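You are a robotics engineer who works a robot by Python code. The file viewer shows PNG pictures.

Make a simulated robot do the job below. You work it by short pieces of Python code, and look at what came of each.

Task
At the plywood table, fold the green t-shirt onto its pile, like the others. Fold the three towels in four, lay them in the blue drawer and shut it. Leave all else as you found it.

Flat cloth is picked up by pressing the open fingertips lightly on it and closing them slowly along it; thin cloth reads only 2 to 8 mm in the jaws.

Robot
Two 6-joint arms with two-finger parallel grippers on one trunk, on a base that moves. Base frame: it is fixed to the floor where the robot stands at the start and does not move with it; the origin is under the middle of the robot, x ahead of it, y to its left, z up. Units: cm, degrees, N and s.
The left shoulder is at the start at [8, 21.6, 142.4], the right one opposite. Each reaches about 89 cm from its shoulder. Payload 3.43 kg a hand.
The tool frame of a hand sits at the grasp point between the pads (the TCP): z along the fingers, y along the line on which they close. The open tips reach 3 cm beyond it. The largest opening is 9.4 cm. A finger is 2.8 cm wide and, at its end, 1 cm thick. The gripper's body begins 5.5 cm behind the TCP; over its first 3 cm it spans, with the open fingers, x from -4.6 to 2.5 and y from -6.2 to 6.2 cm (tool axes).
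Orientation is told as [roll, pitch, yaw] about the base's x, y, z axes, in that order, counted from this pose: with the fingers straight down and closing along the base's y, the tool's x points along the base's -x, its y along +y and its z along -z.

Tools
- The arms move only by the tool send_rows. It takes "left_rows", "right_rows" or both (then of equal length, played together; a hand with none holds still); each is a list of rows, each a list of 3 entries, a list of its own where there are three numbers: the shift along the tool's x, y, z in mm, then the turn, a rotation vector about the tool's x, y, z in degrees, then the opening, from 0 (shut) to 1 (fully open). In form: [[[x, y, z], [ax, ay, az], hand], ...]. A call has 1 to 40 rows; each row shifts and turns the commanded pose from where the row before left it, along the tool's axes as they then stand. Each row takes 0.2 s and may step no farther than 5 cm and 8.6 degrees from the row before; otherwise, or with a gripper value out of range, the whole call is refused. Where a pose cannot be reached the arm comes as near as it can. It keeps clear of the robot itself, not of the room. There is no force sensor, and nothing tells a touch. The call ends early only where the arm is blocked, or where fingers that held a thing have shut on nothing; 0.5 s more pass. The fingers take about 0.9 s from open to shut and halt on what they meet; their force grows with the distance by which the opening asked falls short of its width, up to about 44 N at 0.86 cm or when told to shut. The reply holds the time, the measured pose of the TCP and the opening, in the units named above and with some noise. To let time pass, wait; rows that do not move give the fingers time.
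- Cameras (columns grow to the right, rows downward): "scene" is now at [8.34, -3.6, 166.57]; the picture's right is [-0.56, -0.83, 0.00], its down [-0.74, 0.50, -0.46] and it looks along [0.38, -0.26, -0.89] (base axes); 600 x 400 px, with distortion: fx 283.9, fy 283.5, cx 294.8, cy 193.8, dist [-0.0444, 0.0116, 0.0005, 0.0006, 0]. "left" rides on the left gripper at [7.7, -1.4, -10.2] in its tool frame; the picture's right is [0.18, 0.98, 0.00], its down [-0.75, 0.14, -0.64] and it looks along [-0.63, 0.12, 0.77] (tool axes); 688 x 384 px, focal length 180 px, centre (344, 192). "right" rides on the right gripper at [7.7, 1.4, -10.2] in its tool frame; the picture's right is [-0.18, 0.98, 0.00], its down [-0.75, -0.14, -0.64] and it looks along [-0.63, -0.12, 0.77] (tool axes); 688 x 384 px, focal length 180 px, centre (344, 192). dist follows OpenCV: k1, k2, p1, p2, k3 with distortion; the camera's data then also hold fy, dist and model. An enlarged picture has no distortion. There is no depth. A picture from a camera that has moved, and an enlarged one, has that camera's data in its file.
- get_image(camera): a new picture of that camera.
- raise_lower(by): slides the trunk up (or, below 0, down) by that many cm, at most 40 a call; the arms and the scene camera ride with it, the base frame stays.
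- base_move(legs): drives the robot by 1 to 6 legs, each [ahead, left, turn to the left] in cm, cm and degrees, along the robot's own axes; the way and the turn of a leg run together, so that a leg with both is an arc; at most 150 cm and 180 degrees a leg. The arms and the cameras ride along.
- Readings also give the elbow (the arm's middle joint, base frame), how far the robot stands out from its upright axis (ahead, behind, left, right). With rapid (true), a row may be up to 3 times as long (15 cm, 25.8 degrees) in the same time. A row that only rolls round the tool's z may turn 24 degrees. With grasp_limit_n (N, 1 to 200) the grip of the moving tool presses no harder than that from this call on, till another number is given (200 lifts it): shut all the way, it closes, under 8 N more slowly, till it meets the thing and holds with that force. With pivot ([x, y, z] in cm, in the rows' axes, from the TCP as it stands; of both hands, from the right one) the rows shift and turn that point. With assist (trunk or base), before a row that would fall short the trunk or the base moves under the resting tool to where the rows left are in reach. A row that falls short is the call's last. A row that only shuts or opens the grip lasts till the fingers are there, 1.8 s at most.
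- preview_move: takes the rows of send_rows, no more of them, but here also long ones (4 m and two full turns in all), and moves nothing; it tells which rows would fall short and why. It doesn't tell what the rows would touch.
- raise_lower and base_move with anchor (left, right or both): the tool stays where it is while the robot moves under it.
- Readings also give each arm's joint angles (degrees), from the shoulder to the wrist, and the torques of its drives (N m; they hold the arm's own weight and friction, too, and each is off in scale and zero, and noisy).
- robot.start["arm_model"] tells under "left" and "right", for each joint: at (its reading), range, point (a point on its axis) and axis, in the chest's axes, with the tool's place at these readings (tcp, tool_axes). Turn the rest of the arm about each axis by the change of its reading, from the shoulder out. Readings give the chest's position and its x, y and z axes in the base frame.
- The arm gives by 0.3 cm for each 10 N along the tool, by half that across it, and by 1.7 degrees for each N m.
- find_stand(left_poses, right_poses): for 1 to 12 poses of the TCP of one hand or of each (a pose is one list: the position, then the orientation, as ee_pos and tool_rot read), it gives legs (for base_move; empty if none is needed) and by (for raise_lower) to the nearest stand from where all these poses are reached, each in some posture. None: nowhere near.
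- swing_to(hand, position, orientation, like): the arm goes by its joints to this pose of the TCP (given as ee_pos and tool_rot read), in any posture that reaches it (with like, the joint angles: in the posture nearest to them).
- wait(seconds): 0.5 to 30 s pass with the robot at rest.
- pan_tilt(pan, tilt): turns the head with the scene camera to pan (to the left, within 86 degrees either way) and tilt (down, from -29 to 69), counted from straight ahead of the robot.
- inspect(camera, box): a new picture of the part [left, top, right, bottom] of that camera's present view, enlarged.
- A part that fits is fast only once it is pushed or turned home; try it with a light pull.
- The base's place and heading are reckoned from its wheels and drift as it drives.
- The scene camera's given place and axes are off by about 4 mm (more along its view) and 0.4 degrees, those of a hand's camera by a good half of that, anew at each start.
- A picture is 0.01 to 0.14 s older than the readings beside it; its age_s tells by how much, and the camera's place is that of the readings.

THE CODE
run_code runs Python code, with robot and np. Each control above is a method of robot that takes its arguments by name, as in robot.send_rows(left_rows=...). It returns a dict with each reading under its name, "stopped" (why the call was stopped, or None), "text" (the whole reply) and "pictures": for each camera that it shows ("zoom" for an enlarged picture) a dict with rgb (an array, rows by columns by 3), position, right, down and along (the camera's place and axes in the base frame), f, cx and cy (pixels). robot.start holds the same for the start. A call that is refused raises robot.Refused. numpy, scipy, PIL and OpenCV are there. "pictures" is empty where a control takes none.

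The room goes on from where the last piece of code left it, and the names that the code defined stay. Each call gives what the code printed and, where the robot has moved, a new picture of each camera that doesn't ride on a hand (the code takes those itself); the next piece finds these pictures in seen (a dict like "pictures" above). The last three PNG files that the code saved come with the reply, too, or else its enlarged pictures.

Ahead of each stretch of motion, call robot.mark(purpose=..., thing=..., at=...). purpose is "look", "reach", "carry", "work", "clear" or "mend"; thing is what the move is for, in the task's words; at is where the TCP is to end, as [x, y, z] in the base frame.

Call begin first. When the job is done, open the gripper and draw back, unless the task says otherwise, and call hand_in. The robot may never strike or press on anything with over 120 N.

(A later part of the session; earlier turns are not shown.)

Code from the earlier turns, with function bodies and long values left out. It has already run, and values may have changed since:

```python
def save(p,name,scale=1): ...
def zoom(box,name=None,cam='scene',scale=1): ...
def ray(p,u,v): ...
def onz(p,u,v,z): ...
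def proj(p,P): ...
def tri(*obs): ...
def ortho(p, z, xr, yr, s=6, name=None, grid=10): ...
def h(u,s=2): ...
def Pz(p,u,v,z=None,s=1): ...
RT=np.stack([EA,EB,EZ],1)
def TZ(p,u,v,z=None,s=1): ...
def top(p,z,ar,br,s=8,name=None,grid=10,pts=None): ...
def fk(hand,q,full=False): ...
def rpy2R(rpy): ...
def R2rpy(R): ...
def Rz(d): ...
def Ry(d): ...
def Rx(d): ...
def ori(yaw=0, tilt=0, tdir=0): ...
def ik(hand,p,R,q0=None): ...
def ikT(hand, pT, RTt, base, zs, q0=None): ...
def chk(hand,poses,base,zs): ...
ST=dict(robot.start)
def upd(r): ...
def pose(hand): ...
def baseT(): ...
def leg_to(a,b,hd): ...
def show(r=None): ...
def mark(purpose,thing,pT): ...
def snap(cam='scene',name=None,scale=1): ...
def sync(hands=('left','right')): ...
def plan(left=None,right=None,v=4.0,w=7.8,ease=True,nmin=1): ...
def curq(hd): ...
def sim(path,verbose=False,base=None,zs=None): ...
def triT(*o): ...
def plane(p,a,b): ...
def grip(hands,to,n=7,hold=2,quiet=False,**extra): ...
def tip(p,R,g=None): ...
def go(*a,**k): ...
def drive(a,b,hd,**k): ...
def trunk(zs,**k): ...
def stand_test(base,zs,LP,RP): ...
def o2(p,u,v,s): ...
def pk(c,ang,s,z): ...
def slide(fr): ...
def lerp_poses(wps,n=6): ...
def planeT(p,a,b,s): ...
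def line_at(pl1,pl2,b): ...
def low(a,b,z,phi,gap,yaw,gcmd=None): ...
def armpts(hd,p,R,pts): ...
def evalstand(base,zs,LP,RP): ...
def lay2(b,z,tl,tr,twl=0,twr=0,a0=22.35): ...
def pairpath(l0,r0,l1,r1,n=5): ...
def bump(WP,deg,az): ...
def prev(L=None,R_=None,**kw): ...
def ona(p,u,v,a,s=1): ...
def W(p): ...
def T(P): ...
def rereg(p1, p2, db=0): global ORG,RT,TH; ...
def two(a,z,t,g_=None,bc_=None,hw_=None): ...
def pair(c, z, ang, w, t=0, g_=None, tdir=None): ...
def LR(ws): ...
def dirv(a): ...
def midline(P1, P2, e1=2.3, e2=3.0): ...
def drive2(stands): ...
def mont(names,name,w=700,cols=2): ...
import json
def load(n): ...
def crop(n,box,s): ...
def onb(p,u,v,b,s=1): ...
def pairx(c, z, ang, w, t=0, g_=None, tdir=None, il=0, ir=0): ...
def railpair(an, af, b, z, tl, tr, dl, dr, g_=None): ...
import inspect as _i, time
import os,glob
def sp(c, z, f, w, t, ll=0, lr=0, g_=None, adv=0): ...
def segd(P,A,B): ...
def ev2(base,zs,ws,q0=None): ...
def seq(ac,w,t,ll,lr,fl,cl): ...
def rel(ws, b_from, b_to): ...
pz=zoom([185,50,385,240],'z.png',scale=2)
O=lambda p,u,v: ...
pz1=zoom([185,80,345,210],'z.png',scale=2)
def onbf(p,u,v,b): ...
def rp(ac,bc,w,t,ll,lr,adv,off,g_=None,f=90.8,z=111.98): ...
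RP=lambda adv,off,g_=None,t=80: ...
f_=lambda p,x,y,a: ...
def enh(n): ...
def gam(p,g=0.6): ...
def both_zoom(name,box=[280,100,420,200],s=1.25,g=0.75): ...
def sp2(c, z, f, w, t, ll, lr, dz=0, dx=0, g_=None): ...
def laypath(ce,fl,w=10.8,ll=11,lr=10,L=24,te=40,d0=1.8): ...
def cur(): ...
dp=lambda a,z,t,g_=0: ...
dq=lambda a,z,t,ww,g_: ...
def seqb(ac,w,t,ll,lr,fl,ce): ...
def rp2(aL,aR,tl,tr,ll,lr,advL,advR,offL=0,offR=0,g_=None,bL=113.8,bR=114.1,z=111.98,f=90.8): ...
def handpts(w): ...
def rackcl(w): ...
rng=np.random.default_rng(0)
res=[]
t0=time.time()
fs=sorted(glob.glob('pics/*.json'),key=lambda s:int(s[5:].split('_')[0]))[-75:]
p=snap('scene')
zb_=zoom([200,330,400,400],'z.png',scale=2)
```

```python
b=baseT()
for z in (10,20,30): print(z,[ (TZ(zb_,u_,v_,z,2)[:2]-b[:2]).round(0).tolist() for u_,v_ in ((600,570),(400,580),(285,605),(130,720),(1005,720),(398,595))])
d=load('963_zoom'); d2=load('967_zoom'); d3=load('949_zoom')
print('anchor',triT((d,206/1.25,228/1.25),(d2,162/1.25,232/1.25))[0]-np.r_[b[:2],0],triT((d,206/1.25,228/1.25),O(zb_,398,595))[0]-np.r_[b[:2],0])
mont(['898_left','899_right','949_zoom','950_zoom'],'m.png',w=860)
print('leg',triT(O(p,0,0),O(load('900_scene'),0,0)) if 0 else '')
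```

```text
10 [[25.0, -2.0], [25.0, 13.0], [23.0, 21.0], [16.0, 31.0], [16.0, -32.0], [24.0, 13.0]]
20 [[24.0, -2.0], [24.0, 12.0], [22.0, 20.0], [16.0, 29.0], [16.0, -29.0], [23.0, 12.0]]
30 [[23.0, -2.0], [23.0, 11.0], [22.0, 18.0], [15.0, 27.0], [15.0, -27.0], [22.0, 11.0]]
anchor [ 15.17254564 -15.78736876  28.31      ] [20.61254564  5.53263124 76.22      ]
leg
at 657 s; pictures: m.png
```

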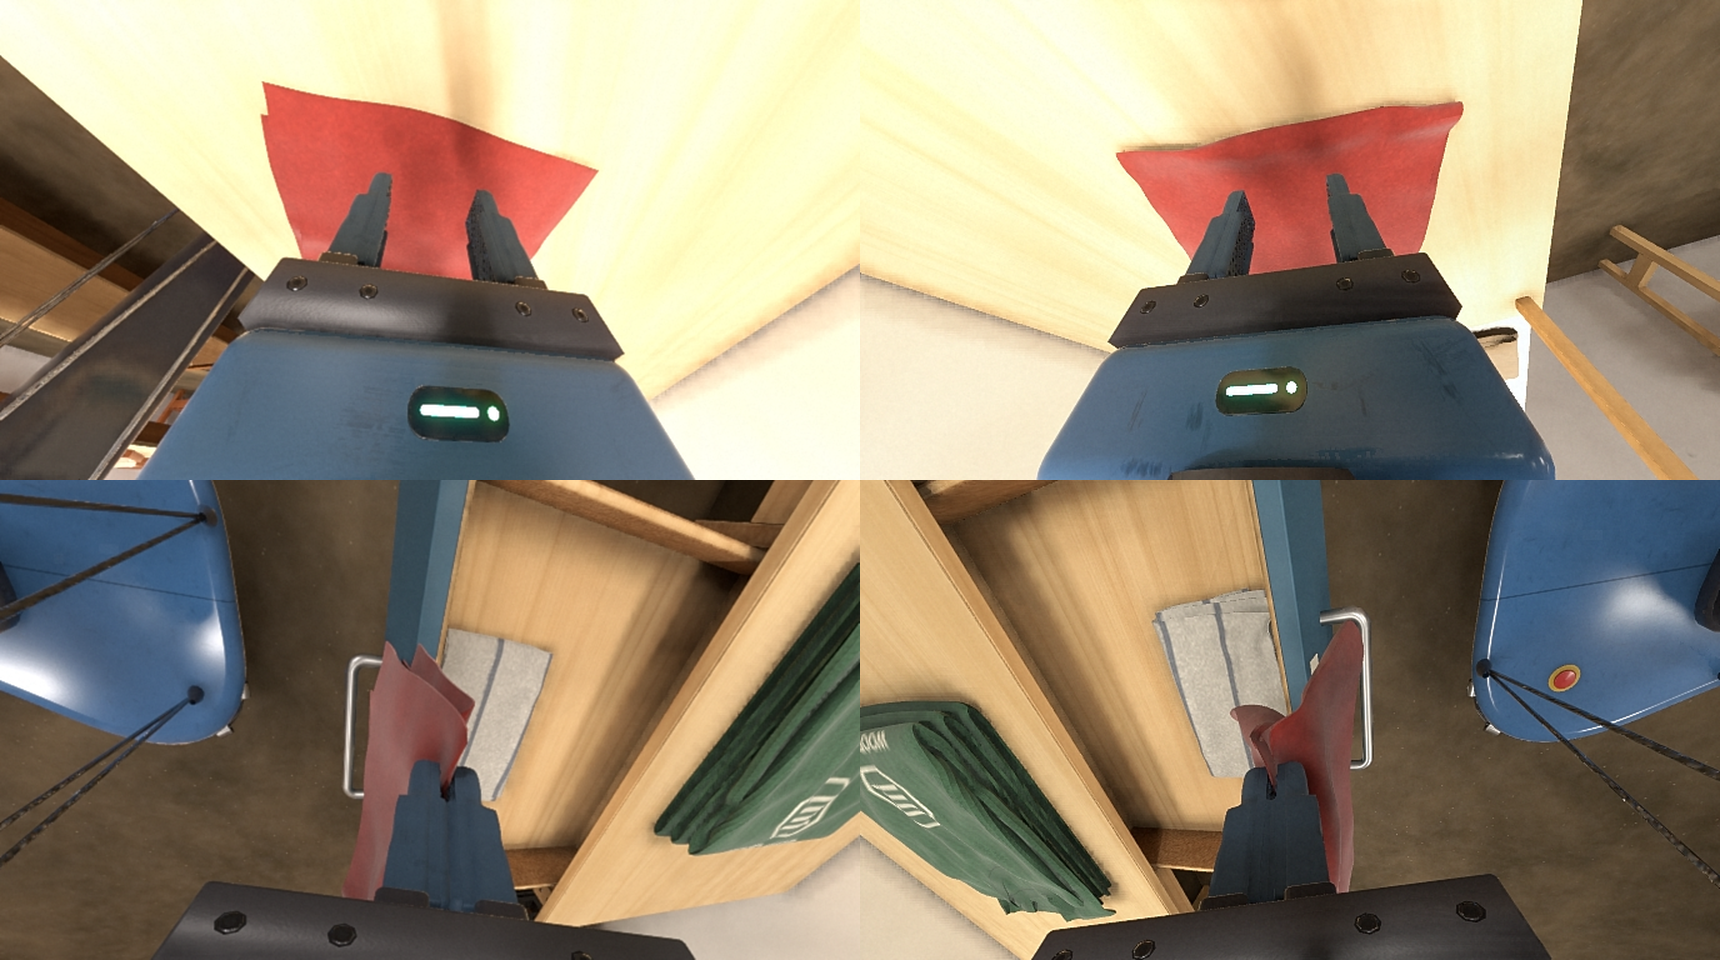

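```python
res=[]; t0=time.time()
while time.time()-t0<55:
    base=(-23.5,rng.uniform(72,88),rng.uniform(36,58)); zs=rng.uniform(130,141); tl=rng.uniform(45,70); tr=rng.uniform(55,80); ll=rng.uniform(22,42); lr=rng.uniform(12,28)
    ws=[rp2(42.6,63.6,tl,tr,ll,lr,-5,-5),rp2(42.6,63.6,tl,tr,ll,lr,2.8,2.8)]
    rc=min(rackcl(ws[1][0]),rackcl(ws[1][1]))
    if rc<1.4: continue
    e=ev2(base,zs,ws); res.append(([float(x) for x in e[:4]],round(float(rc),1),np.round(base,0).tolist(),*[round(x) for x in (zs,tl,tr,ll,lr)],e[4]))
res.sort(key=lambda x:(x[0][0]>0.1,x[0][0],-min(x[0][1]*3,x[0][3])+0.15*x[6]))
print(len(res))
for x in res[:16]: print(x[:8],x[8][1].tolist())
```

```text
1065
([0.0, 9.1, -2.4, 27.0], 1.5, [-24.0, 73.0, 56.0], 130, 53, 73, 41, 26) [-47.0, 61.0, 44.0, -38.0, -53.0, -22.0, 28.0, 51.0, 57.0, 48.0, -49.0, -145.0]
([0.0, 7.4, -1.4, 23.0], 2.2, [-24.0, 82.0, 57.0], 131, 46, 64, 35, 19) [-55.0, 66.0, 36.0, -41.0, -64.0, -11.0, 38.0, 50.0, 63.0, 49.0, -69.0, -149.0]
([0.0, 8.6, -2.5, 23.0], 2.0, [-24.0, 81.0, 50.0], 131, 49, 70, 41, 23) [-48.0, 54.0, 59.0, -38.0, -65.0, -19.0, 27.0, 50.0, 60.0, 51.0, -58.0, -149.0]
([0.0, 7.3, -2.3, 24.0], 1.6, [-24.0, 76.0, 49.0], 133, 53, 67, 41, 26) [-43.0, 52.0, 57.0, -40.0, -59.0, -21.0, 21.0, 53.0, 51.0, 45.0, -49.0, -148.0]
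([0.0, 8.5, -2.6, 22.0], 2.1, [-24.0, 84.0, 49.0], 130, 46, 64, 42, 18) [-50.0, 54.0, 62.0, -37.0, -69.0, -18.0, 30.0, 54.0, 58.0, 50.0, -69.0, -150.0]
([0.0, 7.2, -2.2, 29.0], 1.6, [-24.0, 74.0, 51.0], 130, 56, 65, 41, 26) [-45.0, 56.0, 53.0, -41.0, -58.0, -23.0, 22.0, 55.0, 54.0, 40.0, -53.0, -143.0]
([0.0, 7.1, -2.1, 27.0], 1.9, [-24.0, 81.0, 46.0], 131, 47, 62, 39, 24) [-46.0, 53.0, 63.0, -38.0, -71.0, -19.0, 21.0, 53.0, 59.0, 42.0, -61.0, -145.0]
([0.0, 7.7, -0.5, 20.0], 1.6, [-24.0, 77.0, 52.0], 132, 50, 77, 32, 25) [-48.0, 64.0, 38.0, -44.0, -65.0, -13.0, 26.0, 50.0, 56.0, 58.0, -48.0, -152.0]
([0.0, 8.1, -2.4, 21.0], 2.0, [-24.0, 75.0, 51.0], 134, 48, 60, 40, 19) [-44.0, 55.0, 52.0, -35.0, -59.0, -20.0, 24.0, 60.0, 43.0, 44.0, -57.0, -151.0]
([0.0, 6.8, -1.7, 27.0], 2.1, [-24.0, 80.0, 51.0], 131, 46, 59, 37, 22) [-49.0, 59.0, 52.0, -38.0, -68.0, -17.0, 27.0, 54.0, 60.0, 40.0, -65.0, -145.0]
([0.0, 6.9, -2.4, 21.0], 1.9, [-24.0, 79.0, 54.0], 137, 47, 64, 40, 24) [-50.0, 56.0, 45.0, -39.0, -55.0, -12.0, 30.0, 47.0, 58.0, 47.0, -55.0, -151.0]
([0.0, 6.4, -0.1, 23.0], 2.0, [-24.0, 78.0, 53.0], 132, 50, 69, 30, 23) [-51.0, 68.0, 30.0, -46.0, -65.0, -8.0, 29.0, 50.0, 59.0, 50.0, -57.0, -149.0]
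([0.0, 7.5, -2.5, 21.0], 1.8, [-24.0, 79.0, 37.0], 131, 49, 63, 42, 25) [-35.0, 45.0, 77.0, -36.0, -72.0, -25.0, 9.0, 63.0, 37.0, 44.0, -49.0, -151.0]
([0.0, 8.4, -2.4, 21.0], 1.7, [-24.0, 73.0, 44.0], 130, 54, 67, 42, 25) [-36.0, 50.0, 67.0, -36.0, -63.0, -28.0, 12.0, 65.0, 34.0, 47.0, -43.0, -151.0]
([0.0, 6.9, 1.0, 18.0], 1.9, [-24.0, 79.0, 45.0], 131, 48, 77, 23, 23) [-45.0, 69.0, 35.0, -45.0, -77.0, -10.0, 20.0, 54.0, 50.0, 60.0, -50.0, -154.0]
([0.0, 6.0, 1.0, 18.0], 2.5, [-24.0, 77.0, 48.0], 131, 48, 70, 23, 19) [-46.0, 74.0, 22.0, -46.0, -71.0, -6.0, 23.0, 58.0, 46.0, 55.0, -55.0, -154.0]
at 657 s; pictures: none, as the robot has not moved
```

```python
BB=(-23.5,81,47); TL,TR,LL,LR_=50,72,27,23
P=lambda advL,advR,offL=0,offR=0,g_=None:rp2(42.6,63.6,TL,TR,LL,LR_,advL,advR,offL,offR,g_)
def spb(c,z,f,w,tl,tr,ll,lr): return sp(c,z,f,w,tl,ll,lr)[0],sp(c,z,f,w,tr,ll,lr)[1]
ws=[P(-12,-13),P(-3,-3),P(2.8,2.8),P(-2,-2),spb((52.5,108),118,90,10.6,52,68,LL,LR_),spb((50,100),121.5,85,10.7,56,64,LL,LR_),spb((46,94),119,76,10.8,55,58,LL,LR_),spb((42,90),112,66,10.8,52,52,LL,LR_)]
for i in range(len(ws)): print(i,[float(x) for x in ev2(BB,132,[ws[i]])[:4]],ev2(BB,132,[ws[i]])[4][0].tolist(),round(rackcl(ws[i][0]),1),round(rackcl(ws[i][1]),1))
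res=[];t0=time.time()
while time.time()-t0<35:
    base=(-24.5,rng.uniform(55,82),rng.uniform(10,40)); fl=rng.uniform(50,72); ce=np.array([rng.uniform(18,32),rng.uniform(62,78)])
    d=np.array([np.cos(np.radians(fl)),np.sin(np.radians(fl))]); cc=ce+7.5*d
    lp=laypath(ce,fl,10.8,LL,LR_,L=23.5,te=37,d0=0)
    e1=ev2(base,132,[lp[0],lp[-1]]); 
    if e1[0]>0.1 or e1[4][-1][0]<-52: continue
    e2=ev2(base,132,[pairx(cc,82,fl,7.7,0,5.2,None,2,2.5),pairx(cc,87,fl,7.7,4,5.2,base[2]-10,2,2.5)])
    res.append((min(e1[1]*2.5,e2[1]*2.5,e1[3],e2[3]*2)-100*e2[0],[float(x) for x in e1[:4]],[float(x) for x in e2[:4]],np.round(base,0).tolist(),round(fl),ce.round(0).tolist()))
res.sort(key=lambda x:-x[0]); print(len(res))
for x in res[:10]: print(x)
```

```text
0 [0.0, 9.3, 14.0, 25.0] [-58.0, 76.0, 32.0, -50.0, -84.0, -6.0, 38.0, 46.0, 75.0, 58.0, -73.0, -147.0] 16.9 17.8
1 [0.0, 8.0, 6.3, 23.0] [-52.0, 67.0, 40.0, -48.0, -79.0, -9.0, 29.0, 48.0, 66.0, 55.0, -62.0, -149.0] 8.2 8.0
2 [0.0, 6.0, 0.5, 21.0] [-49.0, 64.0, 40.0, -47.0, -74.0, -9.0, 24.0, 51.0, 57.0, 54.0, -55.0, -151.0] 3.2 1.9
3 [0.0, 7.7, 5.3, 23.0] [-52.0, 67.0, 40.0, -48.0, -78.0, -9.0, 28.0, 48.0, 64.0, 55.0, -61.0, -149.0] 7.3 7.0
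4 [0.0, 6.9, 10.3, 31.0] [-56.0, 68.0, 44.0, -50.0, -84.0, -12.0, 31.0, 50.0, 74.0, 49.0, -72.0, -141.0] 12.9 12.6
5 [0.0, 4.8, 13.4, 25.0] [-63.0, 65.0, 57.0, -54.0, -90.0, -20.0, 38.0, 47.0, 92.0, 45.0, -85.0, -132.0] 19.5 21.6
6 [0.0, 3.9, 14.6, 21.0] [-66.0, 53.0, 76.0, -50.0, -92.0, -29.0, 42.0, 38.0, 109.0, 38.0, -94.0, -126.0] 19.8 25.8
7 [0.0, 4.2, 15.2, 19.0] [-67.0, 40.0, 91.0, -42.0, -89.0, -33.0, 45.0, 25.0, 122.0, 29.0, -96.0, -125.0] 15.9 27.2
133
(np.float64(14.0), [0.0, 8.5, 7.3, 18.0], [0.0, 6.3, 14.8, 7.0], [-24.0, 63.0, 12.0], 70, [28.0, 78.0])
(np.float64(12.75), [0.0, 10.5, 10.3, 31.0], [0.0, 5.1, 19.7, 9.0], [-24.0, 58.0, 15.0], 63, [31.0, 74.0])
(np.float64(12.0), [0.0, 11.0, 15.5, 25.0], [0.0, 5.0, 25.5, 6.0], [-24.0, 56.0, 11.0], 57, [29.0, 67.0])
(np.float64(12.0), [0.0, 8.8, 13.8, 14.0], [0.0, 6.4, 20.7, 6.0], [-24.0, 57.0, 11.0], 70, [26.0, 71.0])
(np.float64(12.0), [0.0, 10.7, 16.8, 33.0], [0.0, 5.1, 25.1, 6.0], [-24.0, 59.0, 11.0], 53, [32.0, 65.0])
(np.float64(11.5), [0.0, 11.5, 8.1, 32.0], [0.0, 4.6, 18.6, 8.0], [-24.0, 63.0, 13.0], 55, [31.0, 75.0])
(np.float64(10.0), [0.0, 11.6, 9.8, 18.0], [0.0, 4.9, 18.4, 5.0], [-24.0, 56.0, 16.0], 65, [24.0, 75.0])
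(np.float64(10.0), [0.0, 12.3, 10.1, 18.0], [0.0, 4.2, 21.1, 5.0], [-24.0, 57.0, 12.0], 58, [24.0, 73.0])
(np.float64(10.0), [0.0, 12.3, 11.6, 20.0], [0.0, 4.0, 23.1, 5.0], [-24.0, 56.0, 12.0], 56, [24.0, 71.0])
(np.float64(10.0), [0.0, 10.4, 7.0, 30.0], [0.0, 5.4, 15.9, 5.0], [-24.0, 62.0, 22.0], 65, [29.0, 77.0])
at 657 s; pictures: none, as the robot has not moved
```

```python
mark('reach','blue towel',(42,112,114))
drive(-55,36,22)
pre=P(-12,-13,0,0,3.8); pr=rel(pre,BB,baseT()); print([x[0].round(1) for x in pr])
go([pr[0]],[pr[1]],v=4.5)
drive(*BB); show()
pl=snap('left','l.png',2); prr=snap('right','r.png',2)
```

```text
base [-56.1  34.9  22.4]
[array([ 11.8,  27.6, 121.4]), array([ 29.7,  15.6, 116.9])]
Traceback (most recent call last):
  File "code252", line 4, in <module>
    go([pr[0]],[pr[1]],v=4.5)
    ~~^^^^^^^^^^^^^^^^^^^^^^^
  File "code19", line 7, in go
    with contextlib.redirect_stdout(buf): r=_go2(*a,**k)
                                            ~~~~^^^^^^^^
  File "code17", line 13, in go
    if 'every row is in reach' not in t and not force: raise RuntimeError('preview: '+t)
                                                       ^^^^^^^^^^^^^^^^^^^^^^^^^^^^^^^^^
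RuntimeError: preview: left hand would fall short: row 11, 12, 13 (row 11: the arm would meet the robot's body; short by 1.9 cm and 2.0 degrees; no clear posture reaches the last pose from here; it does with the base 0.0 cm ahead and -10.0 to the left; it does with the tool turned by [-17.0, 10.0, -22.0] degrees about the base axes; with assist the robot looks for a place from which the rows are in reach)
at 660 s; pictures: scene
```

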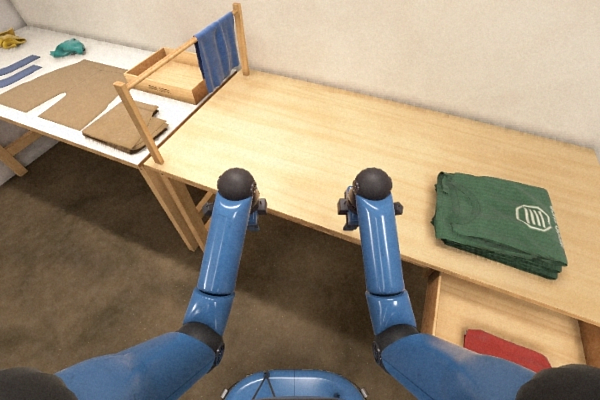

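```python
res=[]; t0=time.time()
while time.time()-t0<55:
    base=(-23,rng.uniform(72,86),rng.uniform(28,42)); zs=132; tl=rng.uniform(42,62); tr=rng.uniform(55,80); ll=rng.uniform(20,40); lr=rng.uniform(18,28)
    ws=[rp2(42.6,63.6,tl,tr,ll,lr,2.8,2.8)]
    rc=min(rackcl(ws[0][0]),rackcl(ws[0][1]))
    if rc<1.4: continue
    ws+=[rp2(42.6,63.6,tl,tr,ll,lr,-10,-10),spb((45,96),120,76,10.8,52,55,ll,lr)]
    e=ev2(base,zs,ws)
    if e[0]>0.1 or e[4][:,0].min()<-53: continue
    res.append(([float(x) for x in e[:4]],round(float(rc),1),np.round(base,0).tolist(),*[round(x) for x in (zs,tl,tr,ll,lr)],e[4]))
res.sort(key=lambda x:(-min(x[0][1]*3,x[0][3])+0.15*x[6]))
print(len(res))
for x in res[:12]: print(x[:8],x[8][0].tolist(),x[8][:,0])
```

```text
140
([0.0, 7.6, -1.9, 20.0], 2.0, [-23.0, 78.0, 38.0], 132, 44, 61, 37, 23) [-35.0, 48.0, 73.0, -33.0, -76.0, -23.0, 10.0, 65.0, 35.0, 44.0, -51.0, -152.0] [-35. -44. -52.]
([0.0, 6.5, -1.6, 21.0], 1.8, [-23.0, 78.0, 38.0], 132, 43, 57, 36, 25) [-36.0, 49.0, 71.0, -34.0, -77.0, -22.0, 8.0, 63.0, 39.0, 35.0, -52.0, -146.0] [-36. -44. -53.]
([0.0, 6.2, -0.4, 20.0], 1.5, [-23.0, 75.0, 41.0], 132, 48, 67, 31, 27) [-37.0, 54.0, 61.0, -39.0, -75.0, -21.0, 10.0, 60.0, 40.0, 45.0, -43.0, -149.0] [-37. -46. -53.]
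([0.0, 6.6, -2.3, 22.0], 1.6, [-23.0, 78.0, 35.0], 132, 44, 55, 39, 27) [-32.0, 45.0, 79.0, -33.0, -76.0, -24.0, 4.0, 67.0, 32.0, 34.0, -48.0, -147.0] [-32. -41. -50.]
([0.0, 6.3, -1.2, 21.0], 1.4, [-23.0, 75.0, 39.0], 132, 50, 66, 35, 27) [-35.0, 49.0, 68.0, -39.0, -73.0, -24.0, 8.0, 63.0, 35.0, 46.0, -41.0, -151.0] [-35. -44. -50.]
([0.0, 6.3, -1.5, 21.0], 1.7, [-23.0, 77.0, 38.0], 132, 45, 58, 36, 26) [-35.0, 49.0, 71.0, -35.0, -76.0, -22.0, 8.0, 63.0, 38.0, 37.0, -50.0, -146.0] [-35. -44. -52.]
([0.0, 7.3, -1.8, 19.0], 1.7, [-23.0, 73.0, 41.0], 132, 50, 64, 37, 25) [-35.0, 50.0, 67.0, -36.0, -68.0, -26.0, 9.0, 67.0, 27.0, 46.0, -41.0, -153.0] [-35. -44. -49.]
([0.0, 7.4, -2.0, 19.0], 2.0, [-23.0, 75.0, 40.0], 132, 46, 56, 38, 22) [-35.0, 49.0, 70.0, -33.0, -72.0, -24.0, 10.0, 71.0, 23.0, 40.0, -49.0, -153.0] [-35. -44. -51.]
([0.0, 6.0, -2.0, 19.0], 1.8, [-23.0, 81.0, 31.0], 132, 48, 60, 38, 25) [-33.0, 43.0, 81.0, -38.0, -79.0, -23.0, 4.0, 66.0, 32.0, 42.0, -48.0, -153.0] [-33. -43. -51.]
([0.0, 5.9, -1.7, 21.0], 1.7, [-23.0, 80.0, 36.0], 132, 53, 66, 37, 25) [-37.0, 45.0, 74.0, -43.0, -74.0, -23.0, 9.0, 60.0, 42.0, 47.0, -48.0, -151.0] [-37. -47. -53.]
([0.0, 8.7, -2.4, 18.0], 2.0, [-23.0, 75.0, 42.0], 132, 44, 56, 40, 21) [-35.0, 49.0, 69.0, -30.0, -70.0, -25.0, 12.0, 71.0, 24.0, 42.0, -50.0, -154.0] [-35. -44. -51.]
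([0.0, 6.0, -2.0, 22.0], 1.6, [-23.0, 78.0, 40.0], 132, 56, 64, 40, 26) [-38.0, 46.0, 71.0, -43.0, -68.0, -25.0, 11.0, 59.0, 45.0, 42.0, -49.0, -147.0] [-38. -49. -53.]
at 660 s; pictures: none, as the robot has not moved
```

```python
BB=(-22.7,77,39); TL,TR,LL,LR_=45,64,31,25.5
ws=[P(-11,-12),P(2.8,2.8),spb((45,96),120,76,10.8,52,55,LL,LR_)]
print(ev2(BB,132,ws),rackcl(ws[1][0]),rackcl(ws[1][1]))
pre=P(-11,-12,0,0,3.8); pr=rel(pre,BB,baseT()); print([x[0].round(1) for x in pr])
go([pr[0]],[pr[1]],v=4.5)
drive(*BB); show()
pl=snap('left','l.png',2); prr=snap('right','r.png',2)
```

```text
(np.float64(0.0), np.float64(6.5), np.float64(-0.5), np.float64(18.0), array([[ -46.,   62.,   65.,  -42.,  -91.,  -20.,   21.,   52.,   70.,
          43.,  -70., -141.],
       [ -37.,   52.,   65.,  -37.,  -79.,  -21.,    9.,   60.,   42.,
          43.,  -48., -148.],
       [ -53.,   46.,   97.,  -43.,  -97.,  -39.,   22.,   41.,  107.,
          24.,  -93., -121.]])) 2.6284550280064227 1.6927198010469198
[array([ 12.8,  42.8, 121.6]), array([ 32.3,  33.5, 118.4])]
left at [ 12.88  43.07 121.44] off [ 0.03  0.29 -0.14] rot off 0.3 gap 3.8 tq [0.32, 24.58, 0.58, 6.38, -0.77, 0.58, 0.08]
right at [ 32.35  33.74 118.43] off [0.03 0.21 0.  ] rot off 0.3 gap 3.75 tq [0.18, 23.72, 0.22, 9.48, 0.49, 1.25, -0.08]
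base [-23.5  75.9  39.7]
left [ 39.84 104.12 121.47] rpy [ 49.2 -21.4 -21.5] gap 3.8 q [-45.5, 60.8, 0.0, 66.8, -41.6, -91.5, -21.0] tq [1.03, 24.83, 0.64, 6.13, -0.73, 0.67, 0.12]
right [ 61.2  101.   118.48] rpy [-66.2  11.2 158.3] gap 3.75 q [20.3, 51.9, 0.0, 70.7, 42.8, -70.0, -140.7] tq [0.06, 23.75, 0.28, 9.64, 0.51, 1.25, -0.07]
t 669.4 base [-23.5  75.9  39.7] zs 132.0 out [85.0, 40.0, 38.0, 48.0] head [0.1, 52.1]
at 669 s; pictures: scene, l.png, r.png
```

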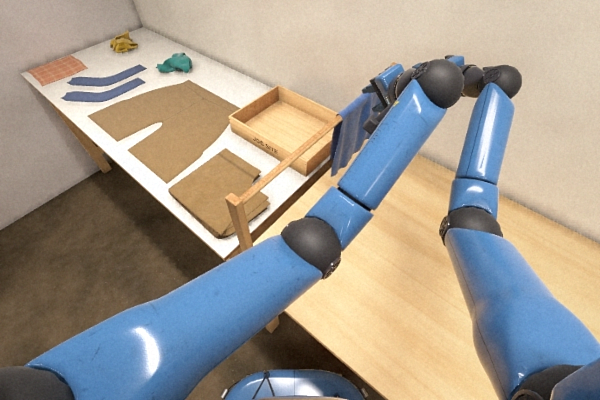

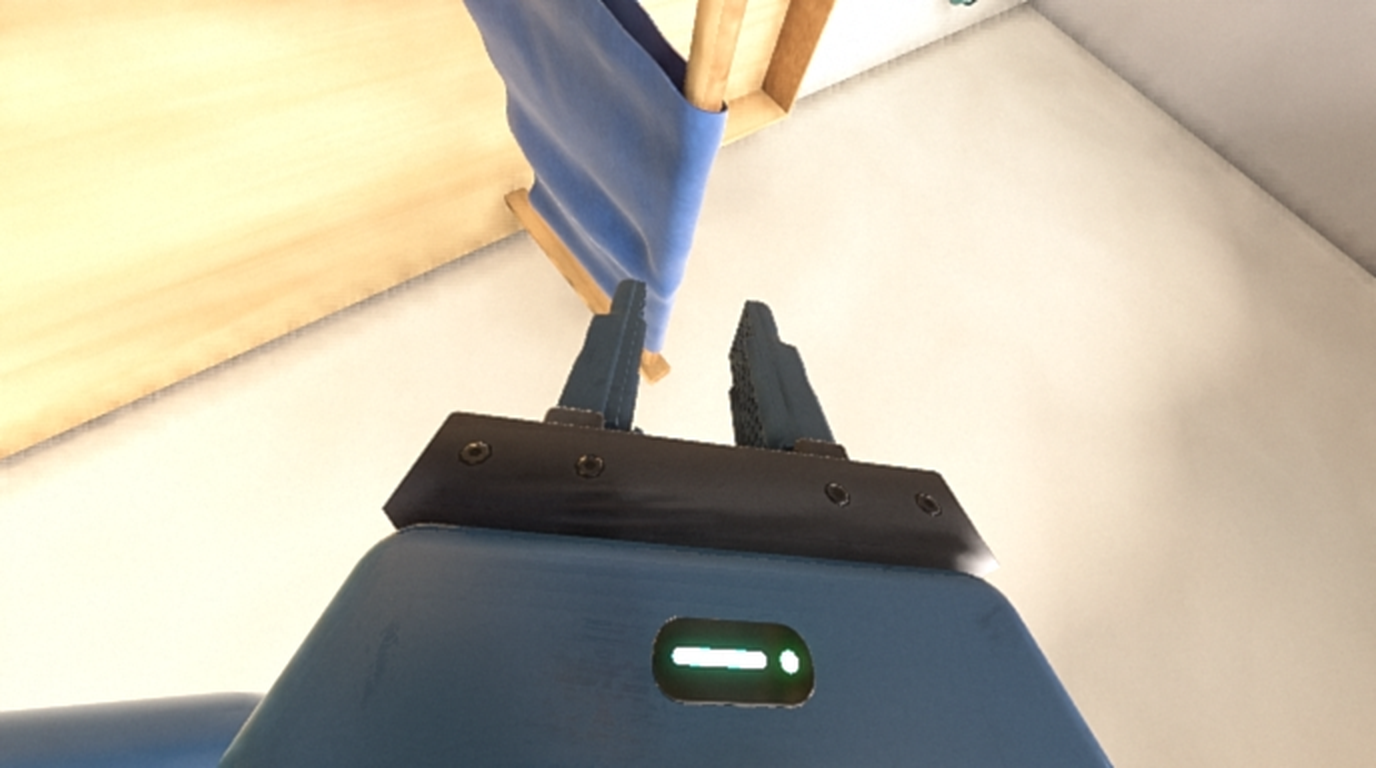

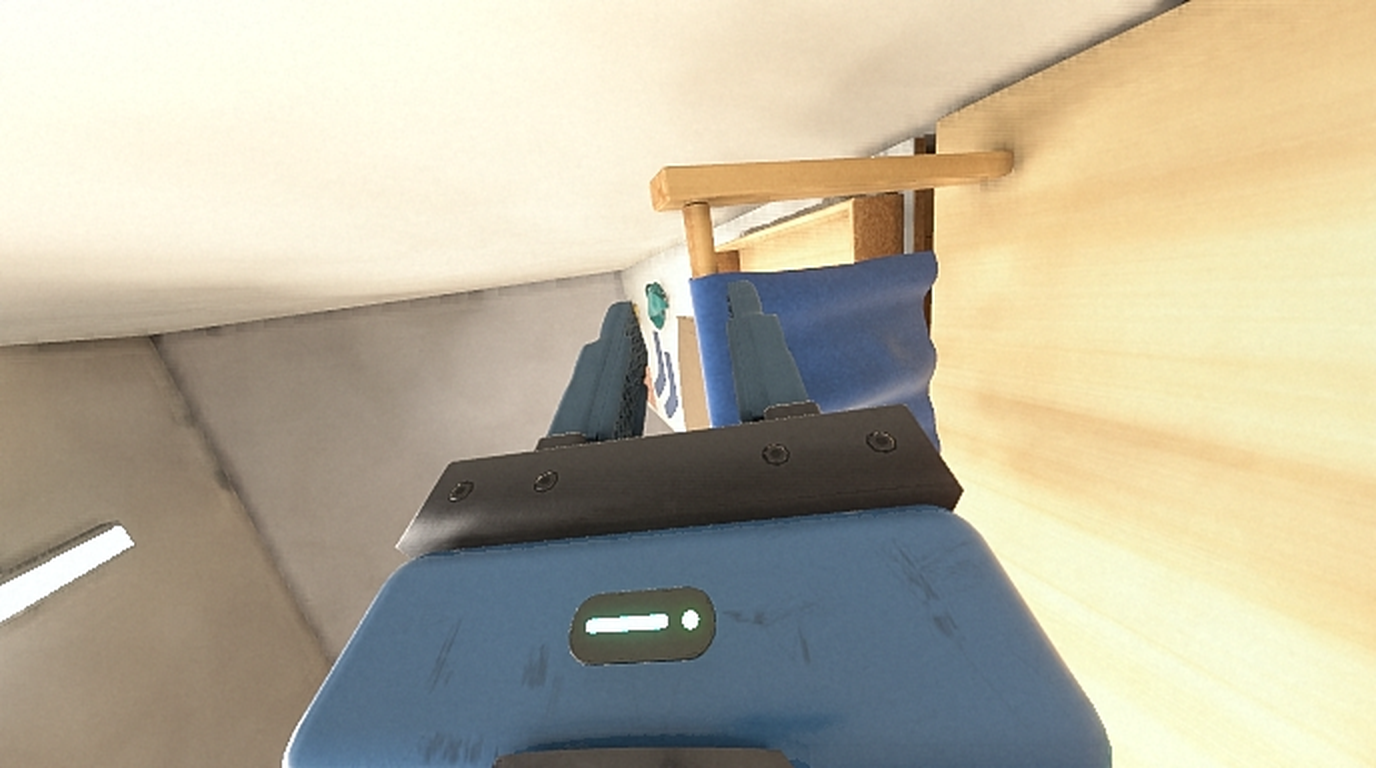

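```python
print(T(ST['left_elbow']),T(ST['right_elbow']))
zl=zoom([225,0,425,112],cam='left'); zl2=zoom([240,85,360,200],cam='left'); save(np.vstack([gam(zl,.8),gam(zl2,.8)]),'zl.png',2)
zr=zoom([315,60,520,175],'zr.png',cam='right',scale=2); pz=zoom([215,85,385,215],'z.png',scale=2)
```

```text
[  2.35318179  94.23983445 117.5       ] [ 25.72059918  74.65249659 112.6       ]
at 669 s; pictures: zl.png, zr.png, z.png
```

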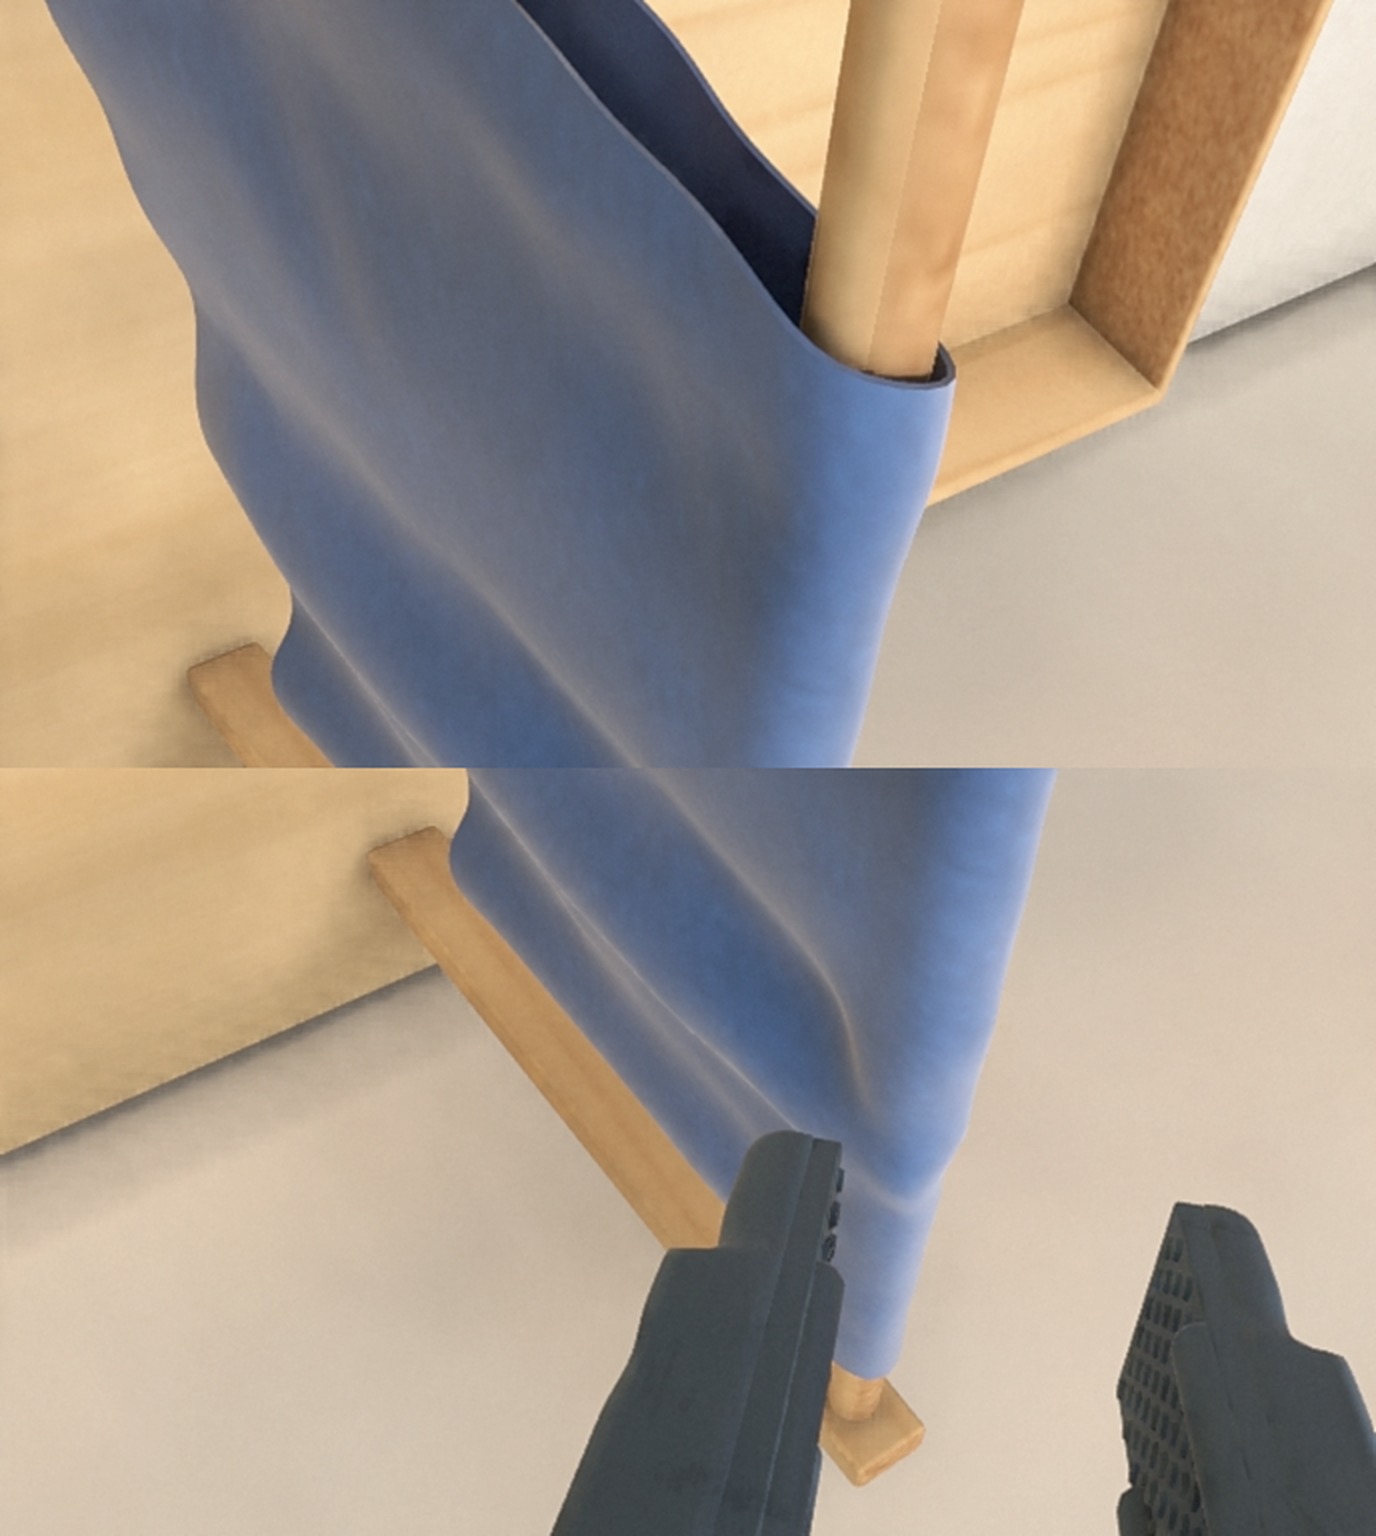

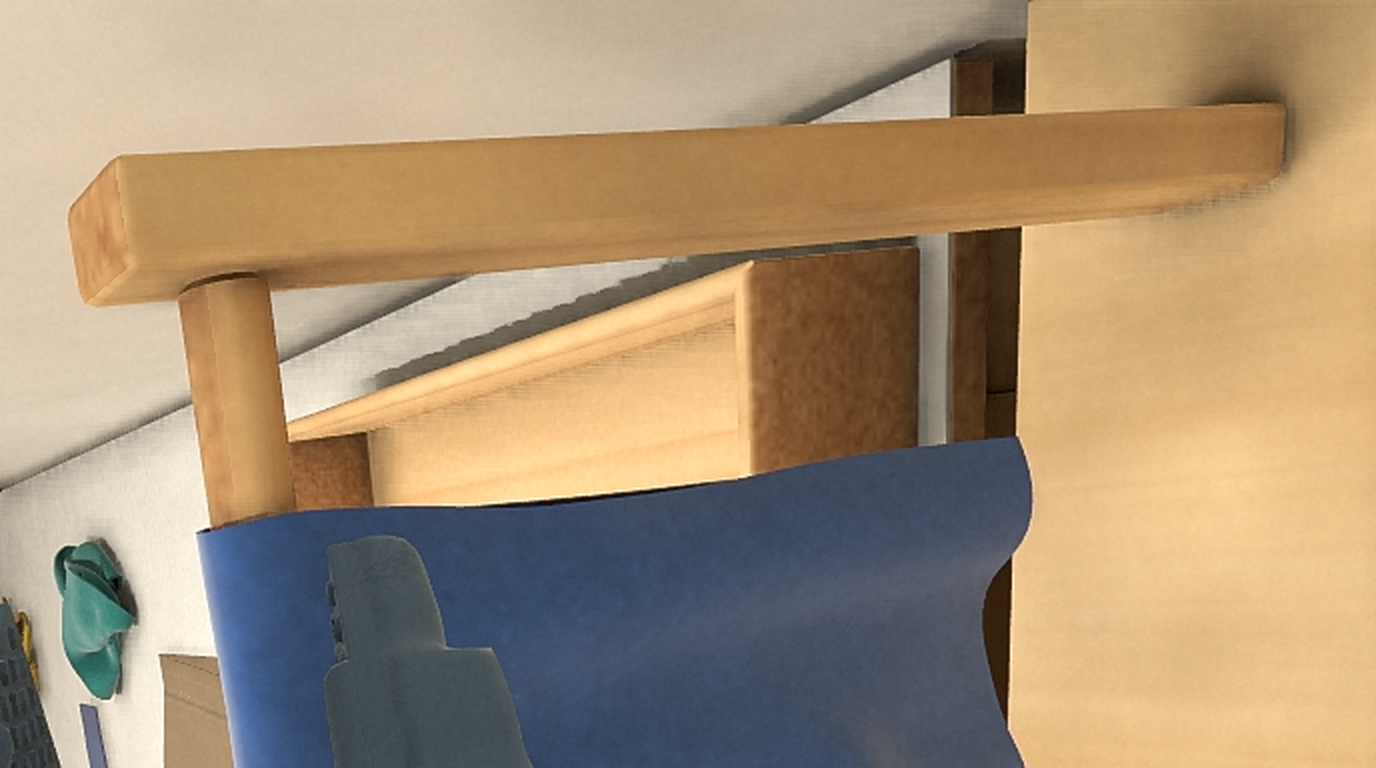

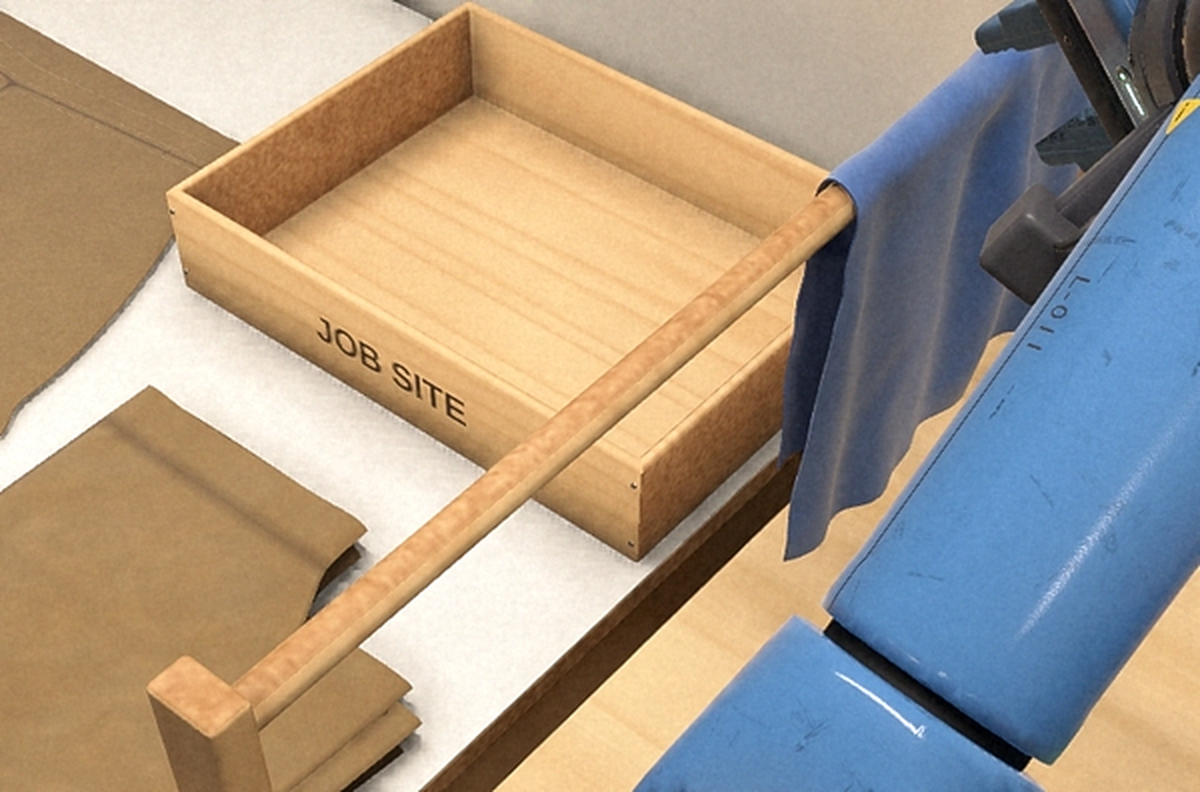

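```python
def onzf(p,u,v,z,s=2):
    o,d=ray(p,h(u,s),h(v,s)); o=T(o); d=d@RT; return (o+d*(z-o[2])/d[2]).round(2)
print('rail L',onzf(zl,935,10,111.98),onzf(zl,872,330,111.98),onzf(zl2,856,1395-768,111.98),'R',onzf(zr,225,290,111.98),onzf(zr,253,513,111.98),'scene',onzf(pz,245,705,111.98),onzf(pz,833,208,111.98))
print('far end tri',triT(O(zl2,893,1368-768),O(zr,197,533)),'post corner',triT(O(zl2,860,1484-768),O(zr,118,156)))
print('near apex',triT(O(zl,955,375),O(pz,827,178)),onzf(zl,955,375,113.1),'far apex',onzf(zr,197,533,113.15))
for b in (111.5,112.5,113.5,114.5): print(b,'far front',onb(zr,1017,436,b,2),'far back?',onb(zr,745,478,b+1.5,2),'near front',onb(pz,785,560,b,2),'near back',onb(pz,778,466,b+1.5,2))
print('far front tri',triT(O(zr,1017,436),O(zl2,453,873-768)))
```

```text
rail L [ 35.49 112.38 111.98] [ 38.65 112.41 111.98] [ 67.68 112.31 111.98] R [ 68.88 112.76 111.98] [ 64.65 112.87 111.98] scene [  3.84 112.45 111.98] [ 38.15 112.43 111.98]
far end tri (array([ 64.4 , 112.89, 113.07]), [0.19, 0.19]) post corner (array([ 70.86, 111.32, 114.16]), [0.16, 0.16])
near apex (array([ 39.04, 113.43, 112.62]), [0.07, 0.07]) [ 38.65 112.9  113.1 ] far apex [ 64.43 113.18 113.15]
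111.5 far front [ 63.7 111.5  91.4] far back? [ 63.7 113.   98.7] near front [ 36.9 111.5  91.1] near back [ 37.5 113.   96.6]
112.5 far front [ 63.7 112.5  89.9] far back? [ 63.7 114.   97.7] near front [ 38.7 112.5  88.8] near back [ 39.2 114.   94.6]
113.5 far front [ 63.7 113.5  88.5] far back? [ 63.7 115.   96.7] near front [ 40.5 113.5  86.6] near back [ 40.9 115.   92.6]
114.5 far front [ 63.6 114.5  87.1] far back? [ 63.7 116.   95.7] near front [ 42.3 114.5  84.3] near back [ 42.7 116.   90.6]
far front tri (array([ 63.51, 111.91,  89.79]), [0.59, 0.59])
at 669 s; pictures: none, as the robot has not moved
```

```python
BL,BRr,AL,AR=112.45,112.55,42.0,62.6
P=lambda advL,advR,offL=0,offR=0,g_=None:rp2(AL,AR,TL,TR,LL,LR_,advL,advR,offL,offR,g_,BL,BRr,111.98,90.2)
print(ev2(baseT(),132,[P(-3,-3),P(2.95,2.4,0.72,0.72)]))
x=P(-3.0,-3.0,0.1,0.1,3.6); go([x[0]],[x[1]],v=2.5)
zl3,zr3=both_zoom('zl.png',[275,100,415,200]);
zr4=zoom([330,80,560,208],'zr.png',cam='right',scale=1.5)
```

```text
(np.float64(0.0), np.float64(7.1), np.float64(0.2), np.float64(27.0), array([[ -41.,   56.,   65.,  -39.,  -84.,  -21.,   15.,   54.,   60.,
          40.,  -59., -142.],
       [ -37.,   53.,   64.,  -36.,  -78.,  -21.,   10.,   58.,   47.,
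          41.,  -50., -145.]]))
left at [ 40.5  108.66 115.97] off [ 0.03  0.08 -0.02] rot off 0.4 gap 3.8 tq [0.67, 24.41, 0.63, 6.72, -0.72, 0.57, 0.09]
right at [ 61.35 107.51 114.52] off [ 0.03  0.05 -0.05] rot off 0.3 gap 3.75 tq [-0.01, 24.29, 0.24, 10.51, 0.42, 1.15, -0.02]
at 671 s; pictures: scene, zl.png, zr.png
```

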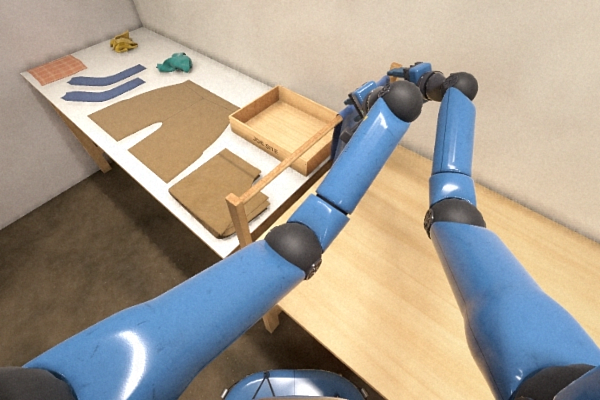

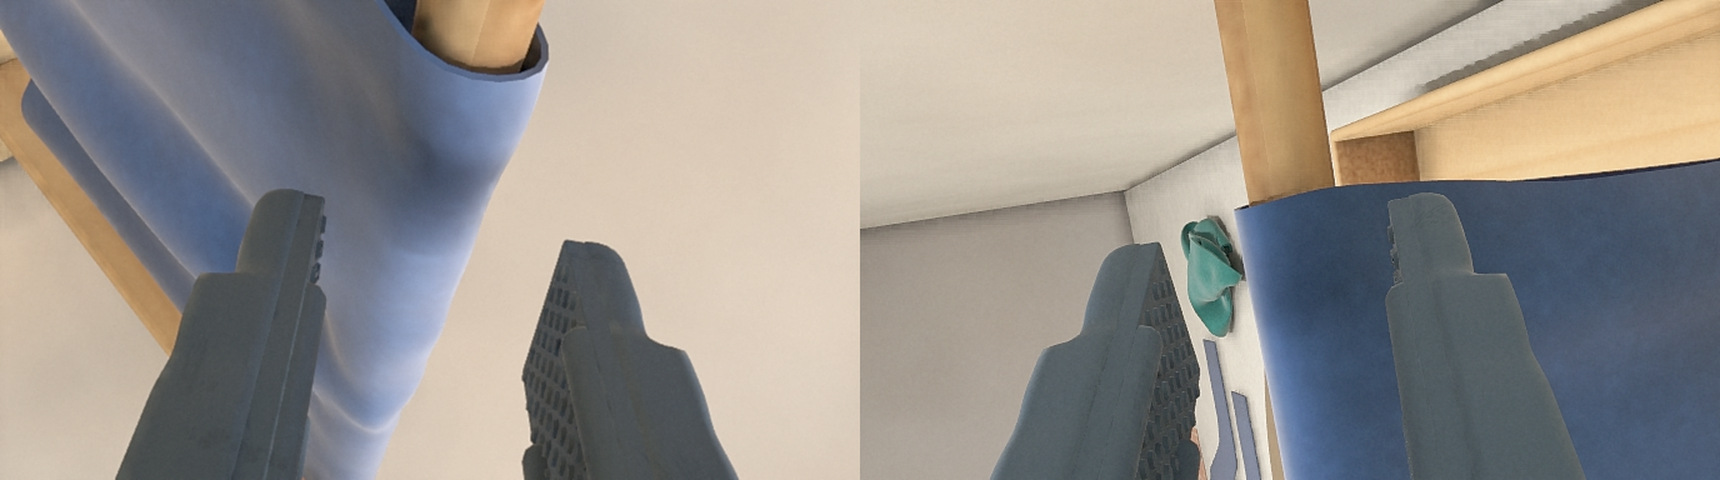

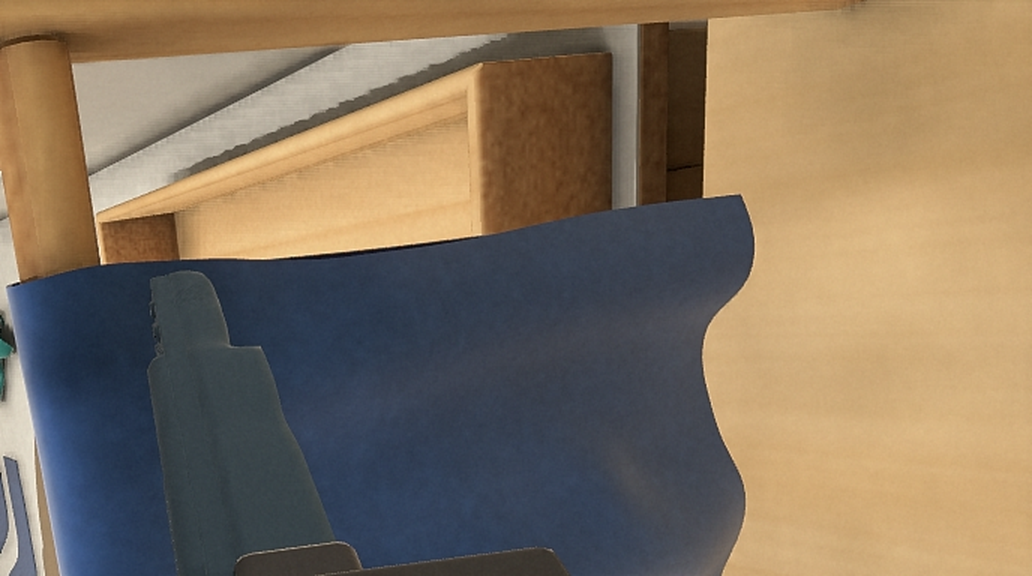

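```python
def offm(p,u,v,s,t,b0):
    o,d=ray(p,h(u,s),h(v,s)); o=T(o); d=d@RT; n=np.array([0,np.sin(np.radians(t)),-np.cos(np.radians(t))]); m=np.array([0,np.cos(np.radians(t)),np.sin(np.radians(t))])
    C=np.array([0,b0,111.98]); X=o+d*((C-o)@n)/(d@n); return round(float((X-C)@m),2),round(float(X[0]),1)
print('L',offm(zl3,416,10,1.25,TL,BL),offm(zl3,540,12,1.25,TL,BL),'cloth',offm(zl3,549,52,1.25,TL,BL))
print('R',offm(zr3,1246-860,185,1.25,TR,BRr),offm(zr3,1333-860,170,1.25,TR,BRr),'cloth',offm(zr3,1235-860,210,1.25,TR,BRr))
print('far front',triT(O(zr,1017,436),(zr4,h(741,1.5),h(195,1.5))),'far apex',triT(O(zr,197,533),(zr3,h(375,1.25),h(210,1.25))),'near',triT(O(zl,955,375),(zl3,h(549,1.25),h(52,1.25))))
```

```text
L (-0.98, 38.7) (0.8, 38.3) cloth (1.15, 39.0)
R (0.98, 64.9) (-0.8, 64.9) cloth (1.29, 64.4)
far front (array([ 63.68, 111.03,  92.02]), [0.02, 0.02]) far apex (array([ 64.45, 113.52, 113.01]), [0.01, 0.01]) near (array([ 38.91, 113.22, 112.83]), [0.01, 0.01])
at 671 s; pictures: none, as the robot has not moved
```

```python
d=load('872_zoom'); print(d['rgb'].shape); 
# 872: right hand picture while the red towel hung; 1.25x display coordinates, minus the left half
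A_=lambda u,v:(d,h(u-860,1.25),h(v,1.25))
sh=np.array([-1.1,-1.35,0])
def rayT(o_,shift=0):
    o,dd=ray(*o_); return T(o)+shift,dd@RT
def tri2(*rs):
    A=np.zeros((3,3));b=np.zeros(3)
    for o,dd in rs: M=np.eye(3)-np.outer(dd,dd);A+=M;b+=M@o
    X=np.linalg.solve(A,b); return X.round(2),[round(float(np.linalg.norm(np.cross(X-o,dd))),2) for o,dd in rs]
print('far front',tri2(rayT(A_(1006,88),sh),rayT((zr4,h(741,1.5),h(195,1.5))),rayT(O(zr,1017,436))))
print('near front',tri2(rayT(A_(1068,222),sh),rayT(O(pz,785,560))))
save(gam(d,.8),'m.png',2)
```

```text
(384, 688, 3)
far front (array([ 63.68, 111.76,  90.81]), [0.08, 0.05, 0.1])
near front (array([ 43.85, 115.04,  85.85]), [2.3, 2.3])
at 671 s; pictures: m.png
```

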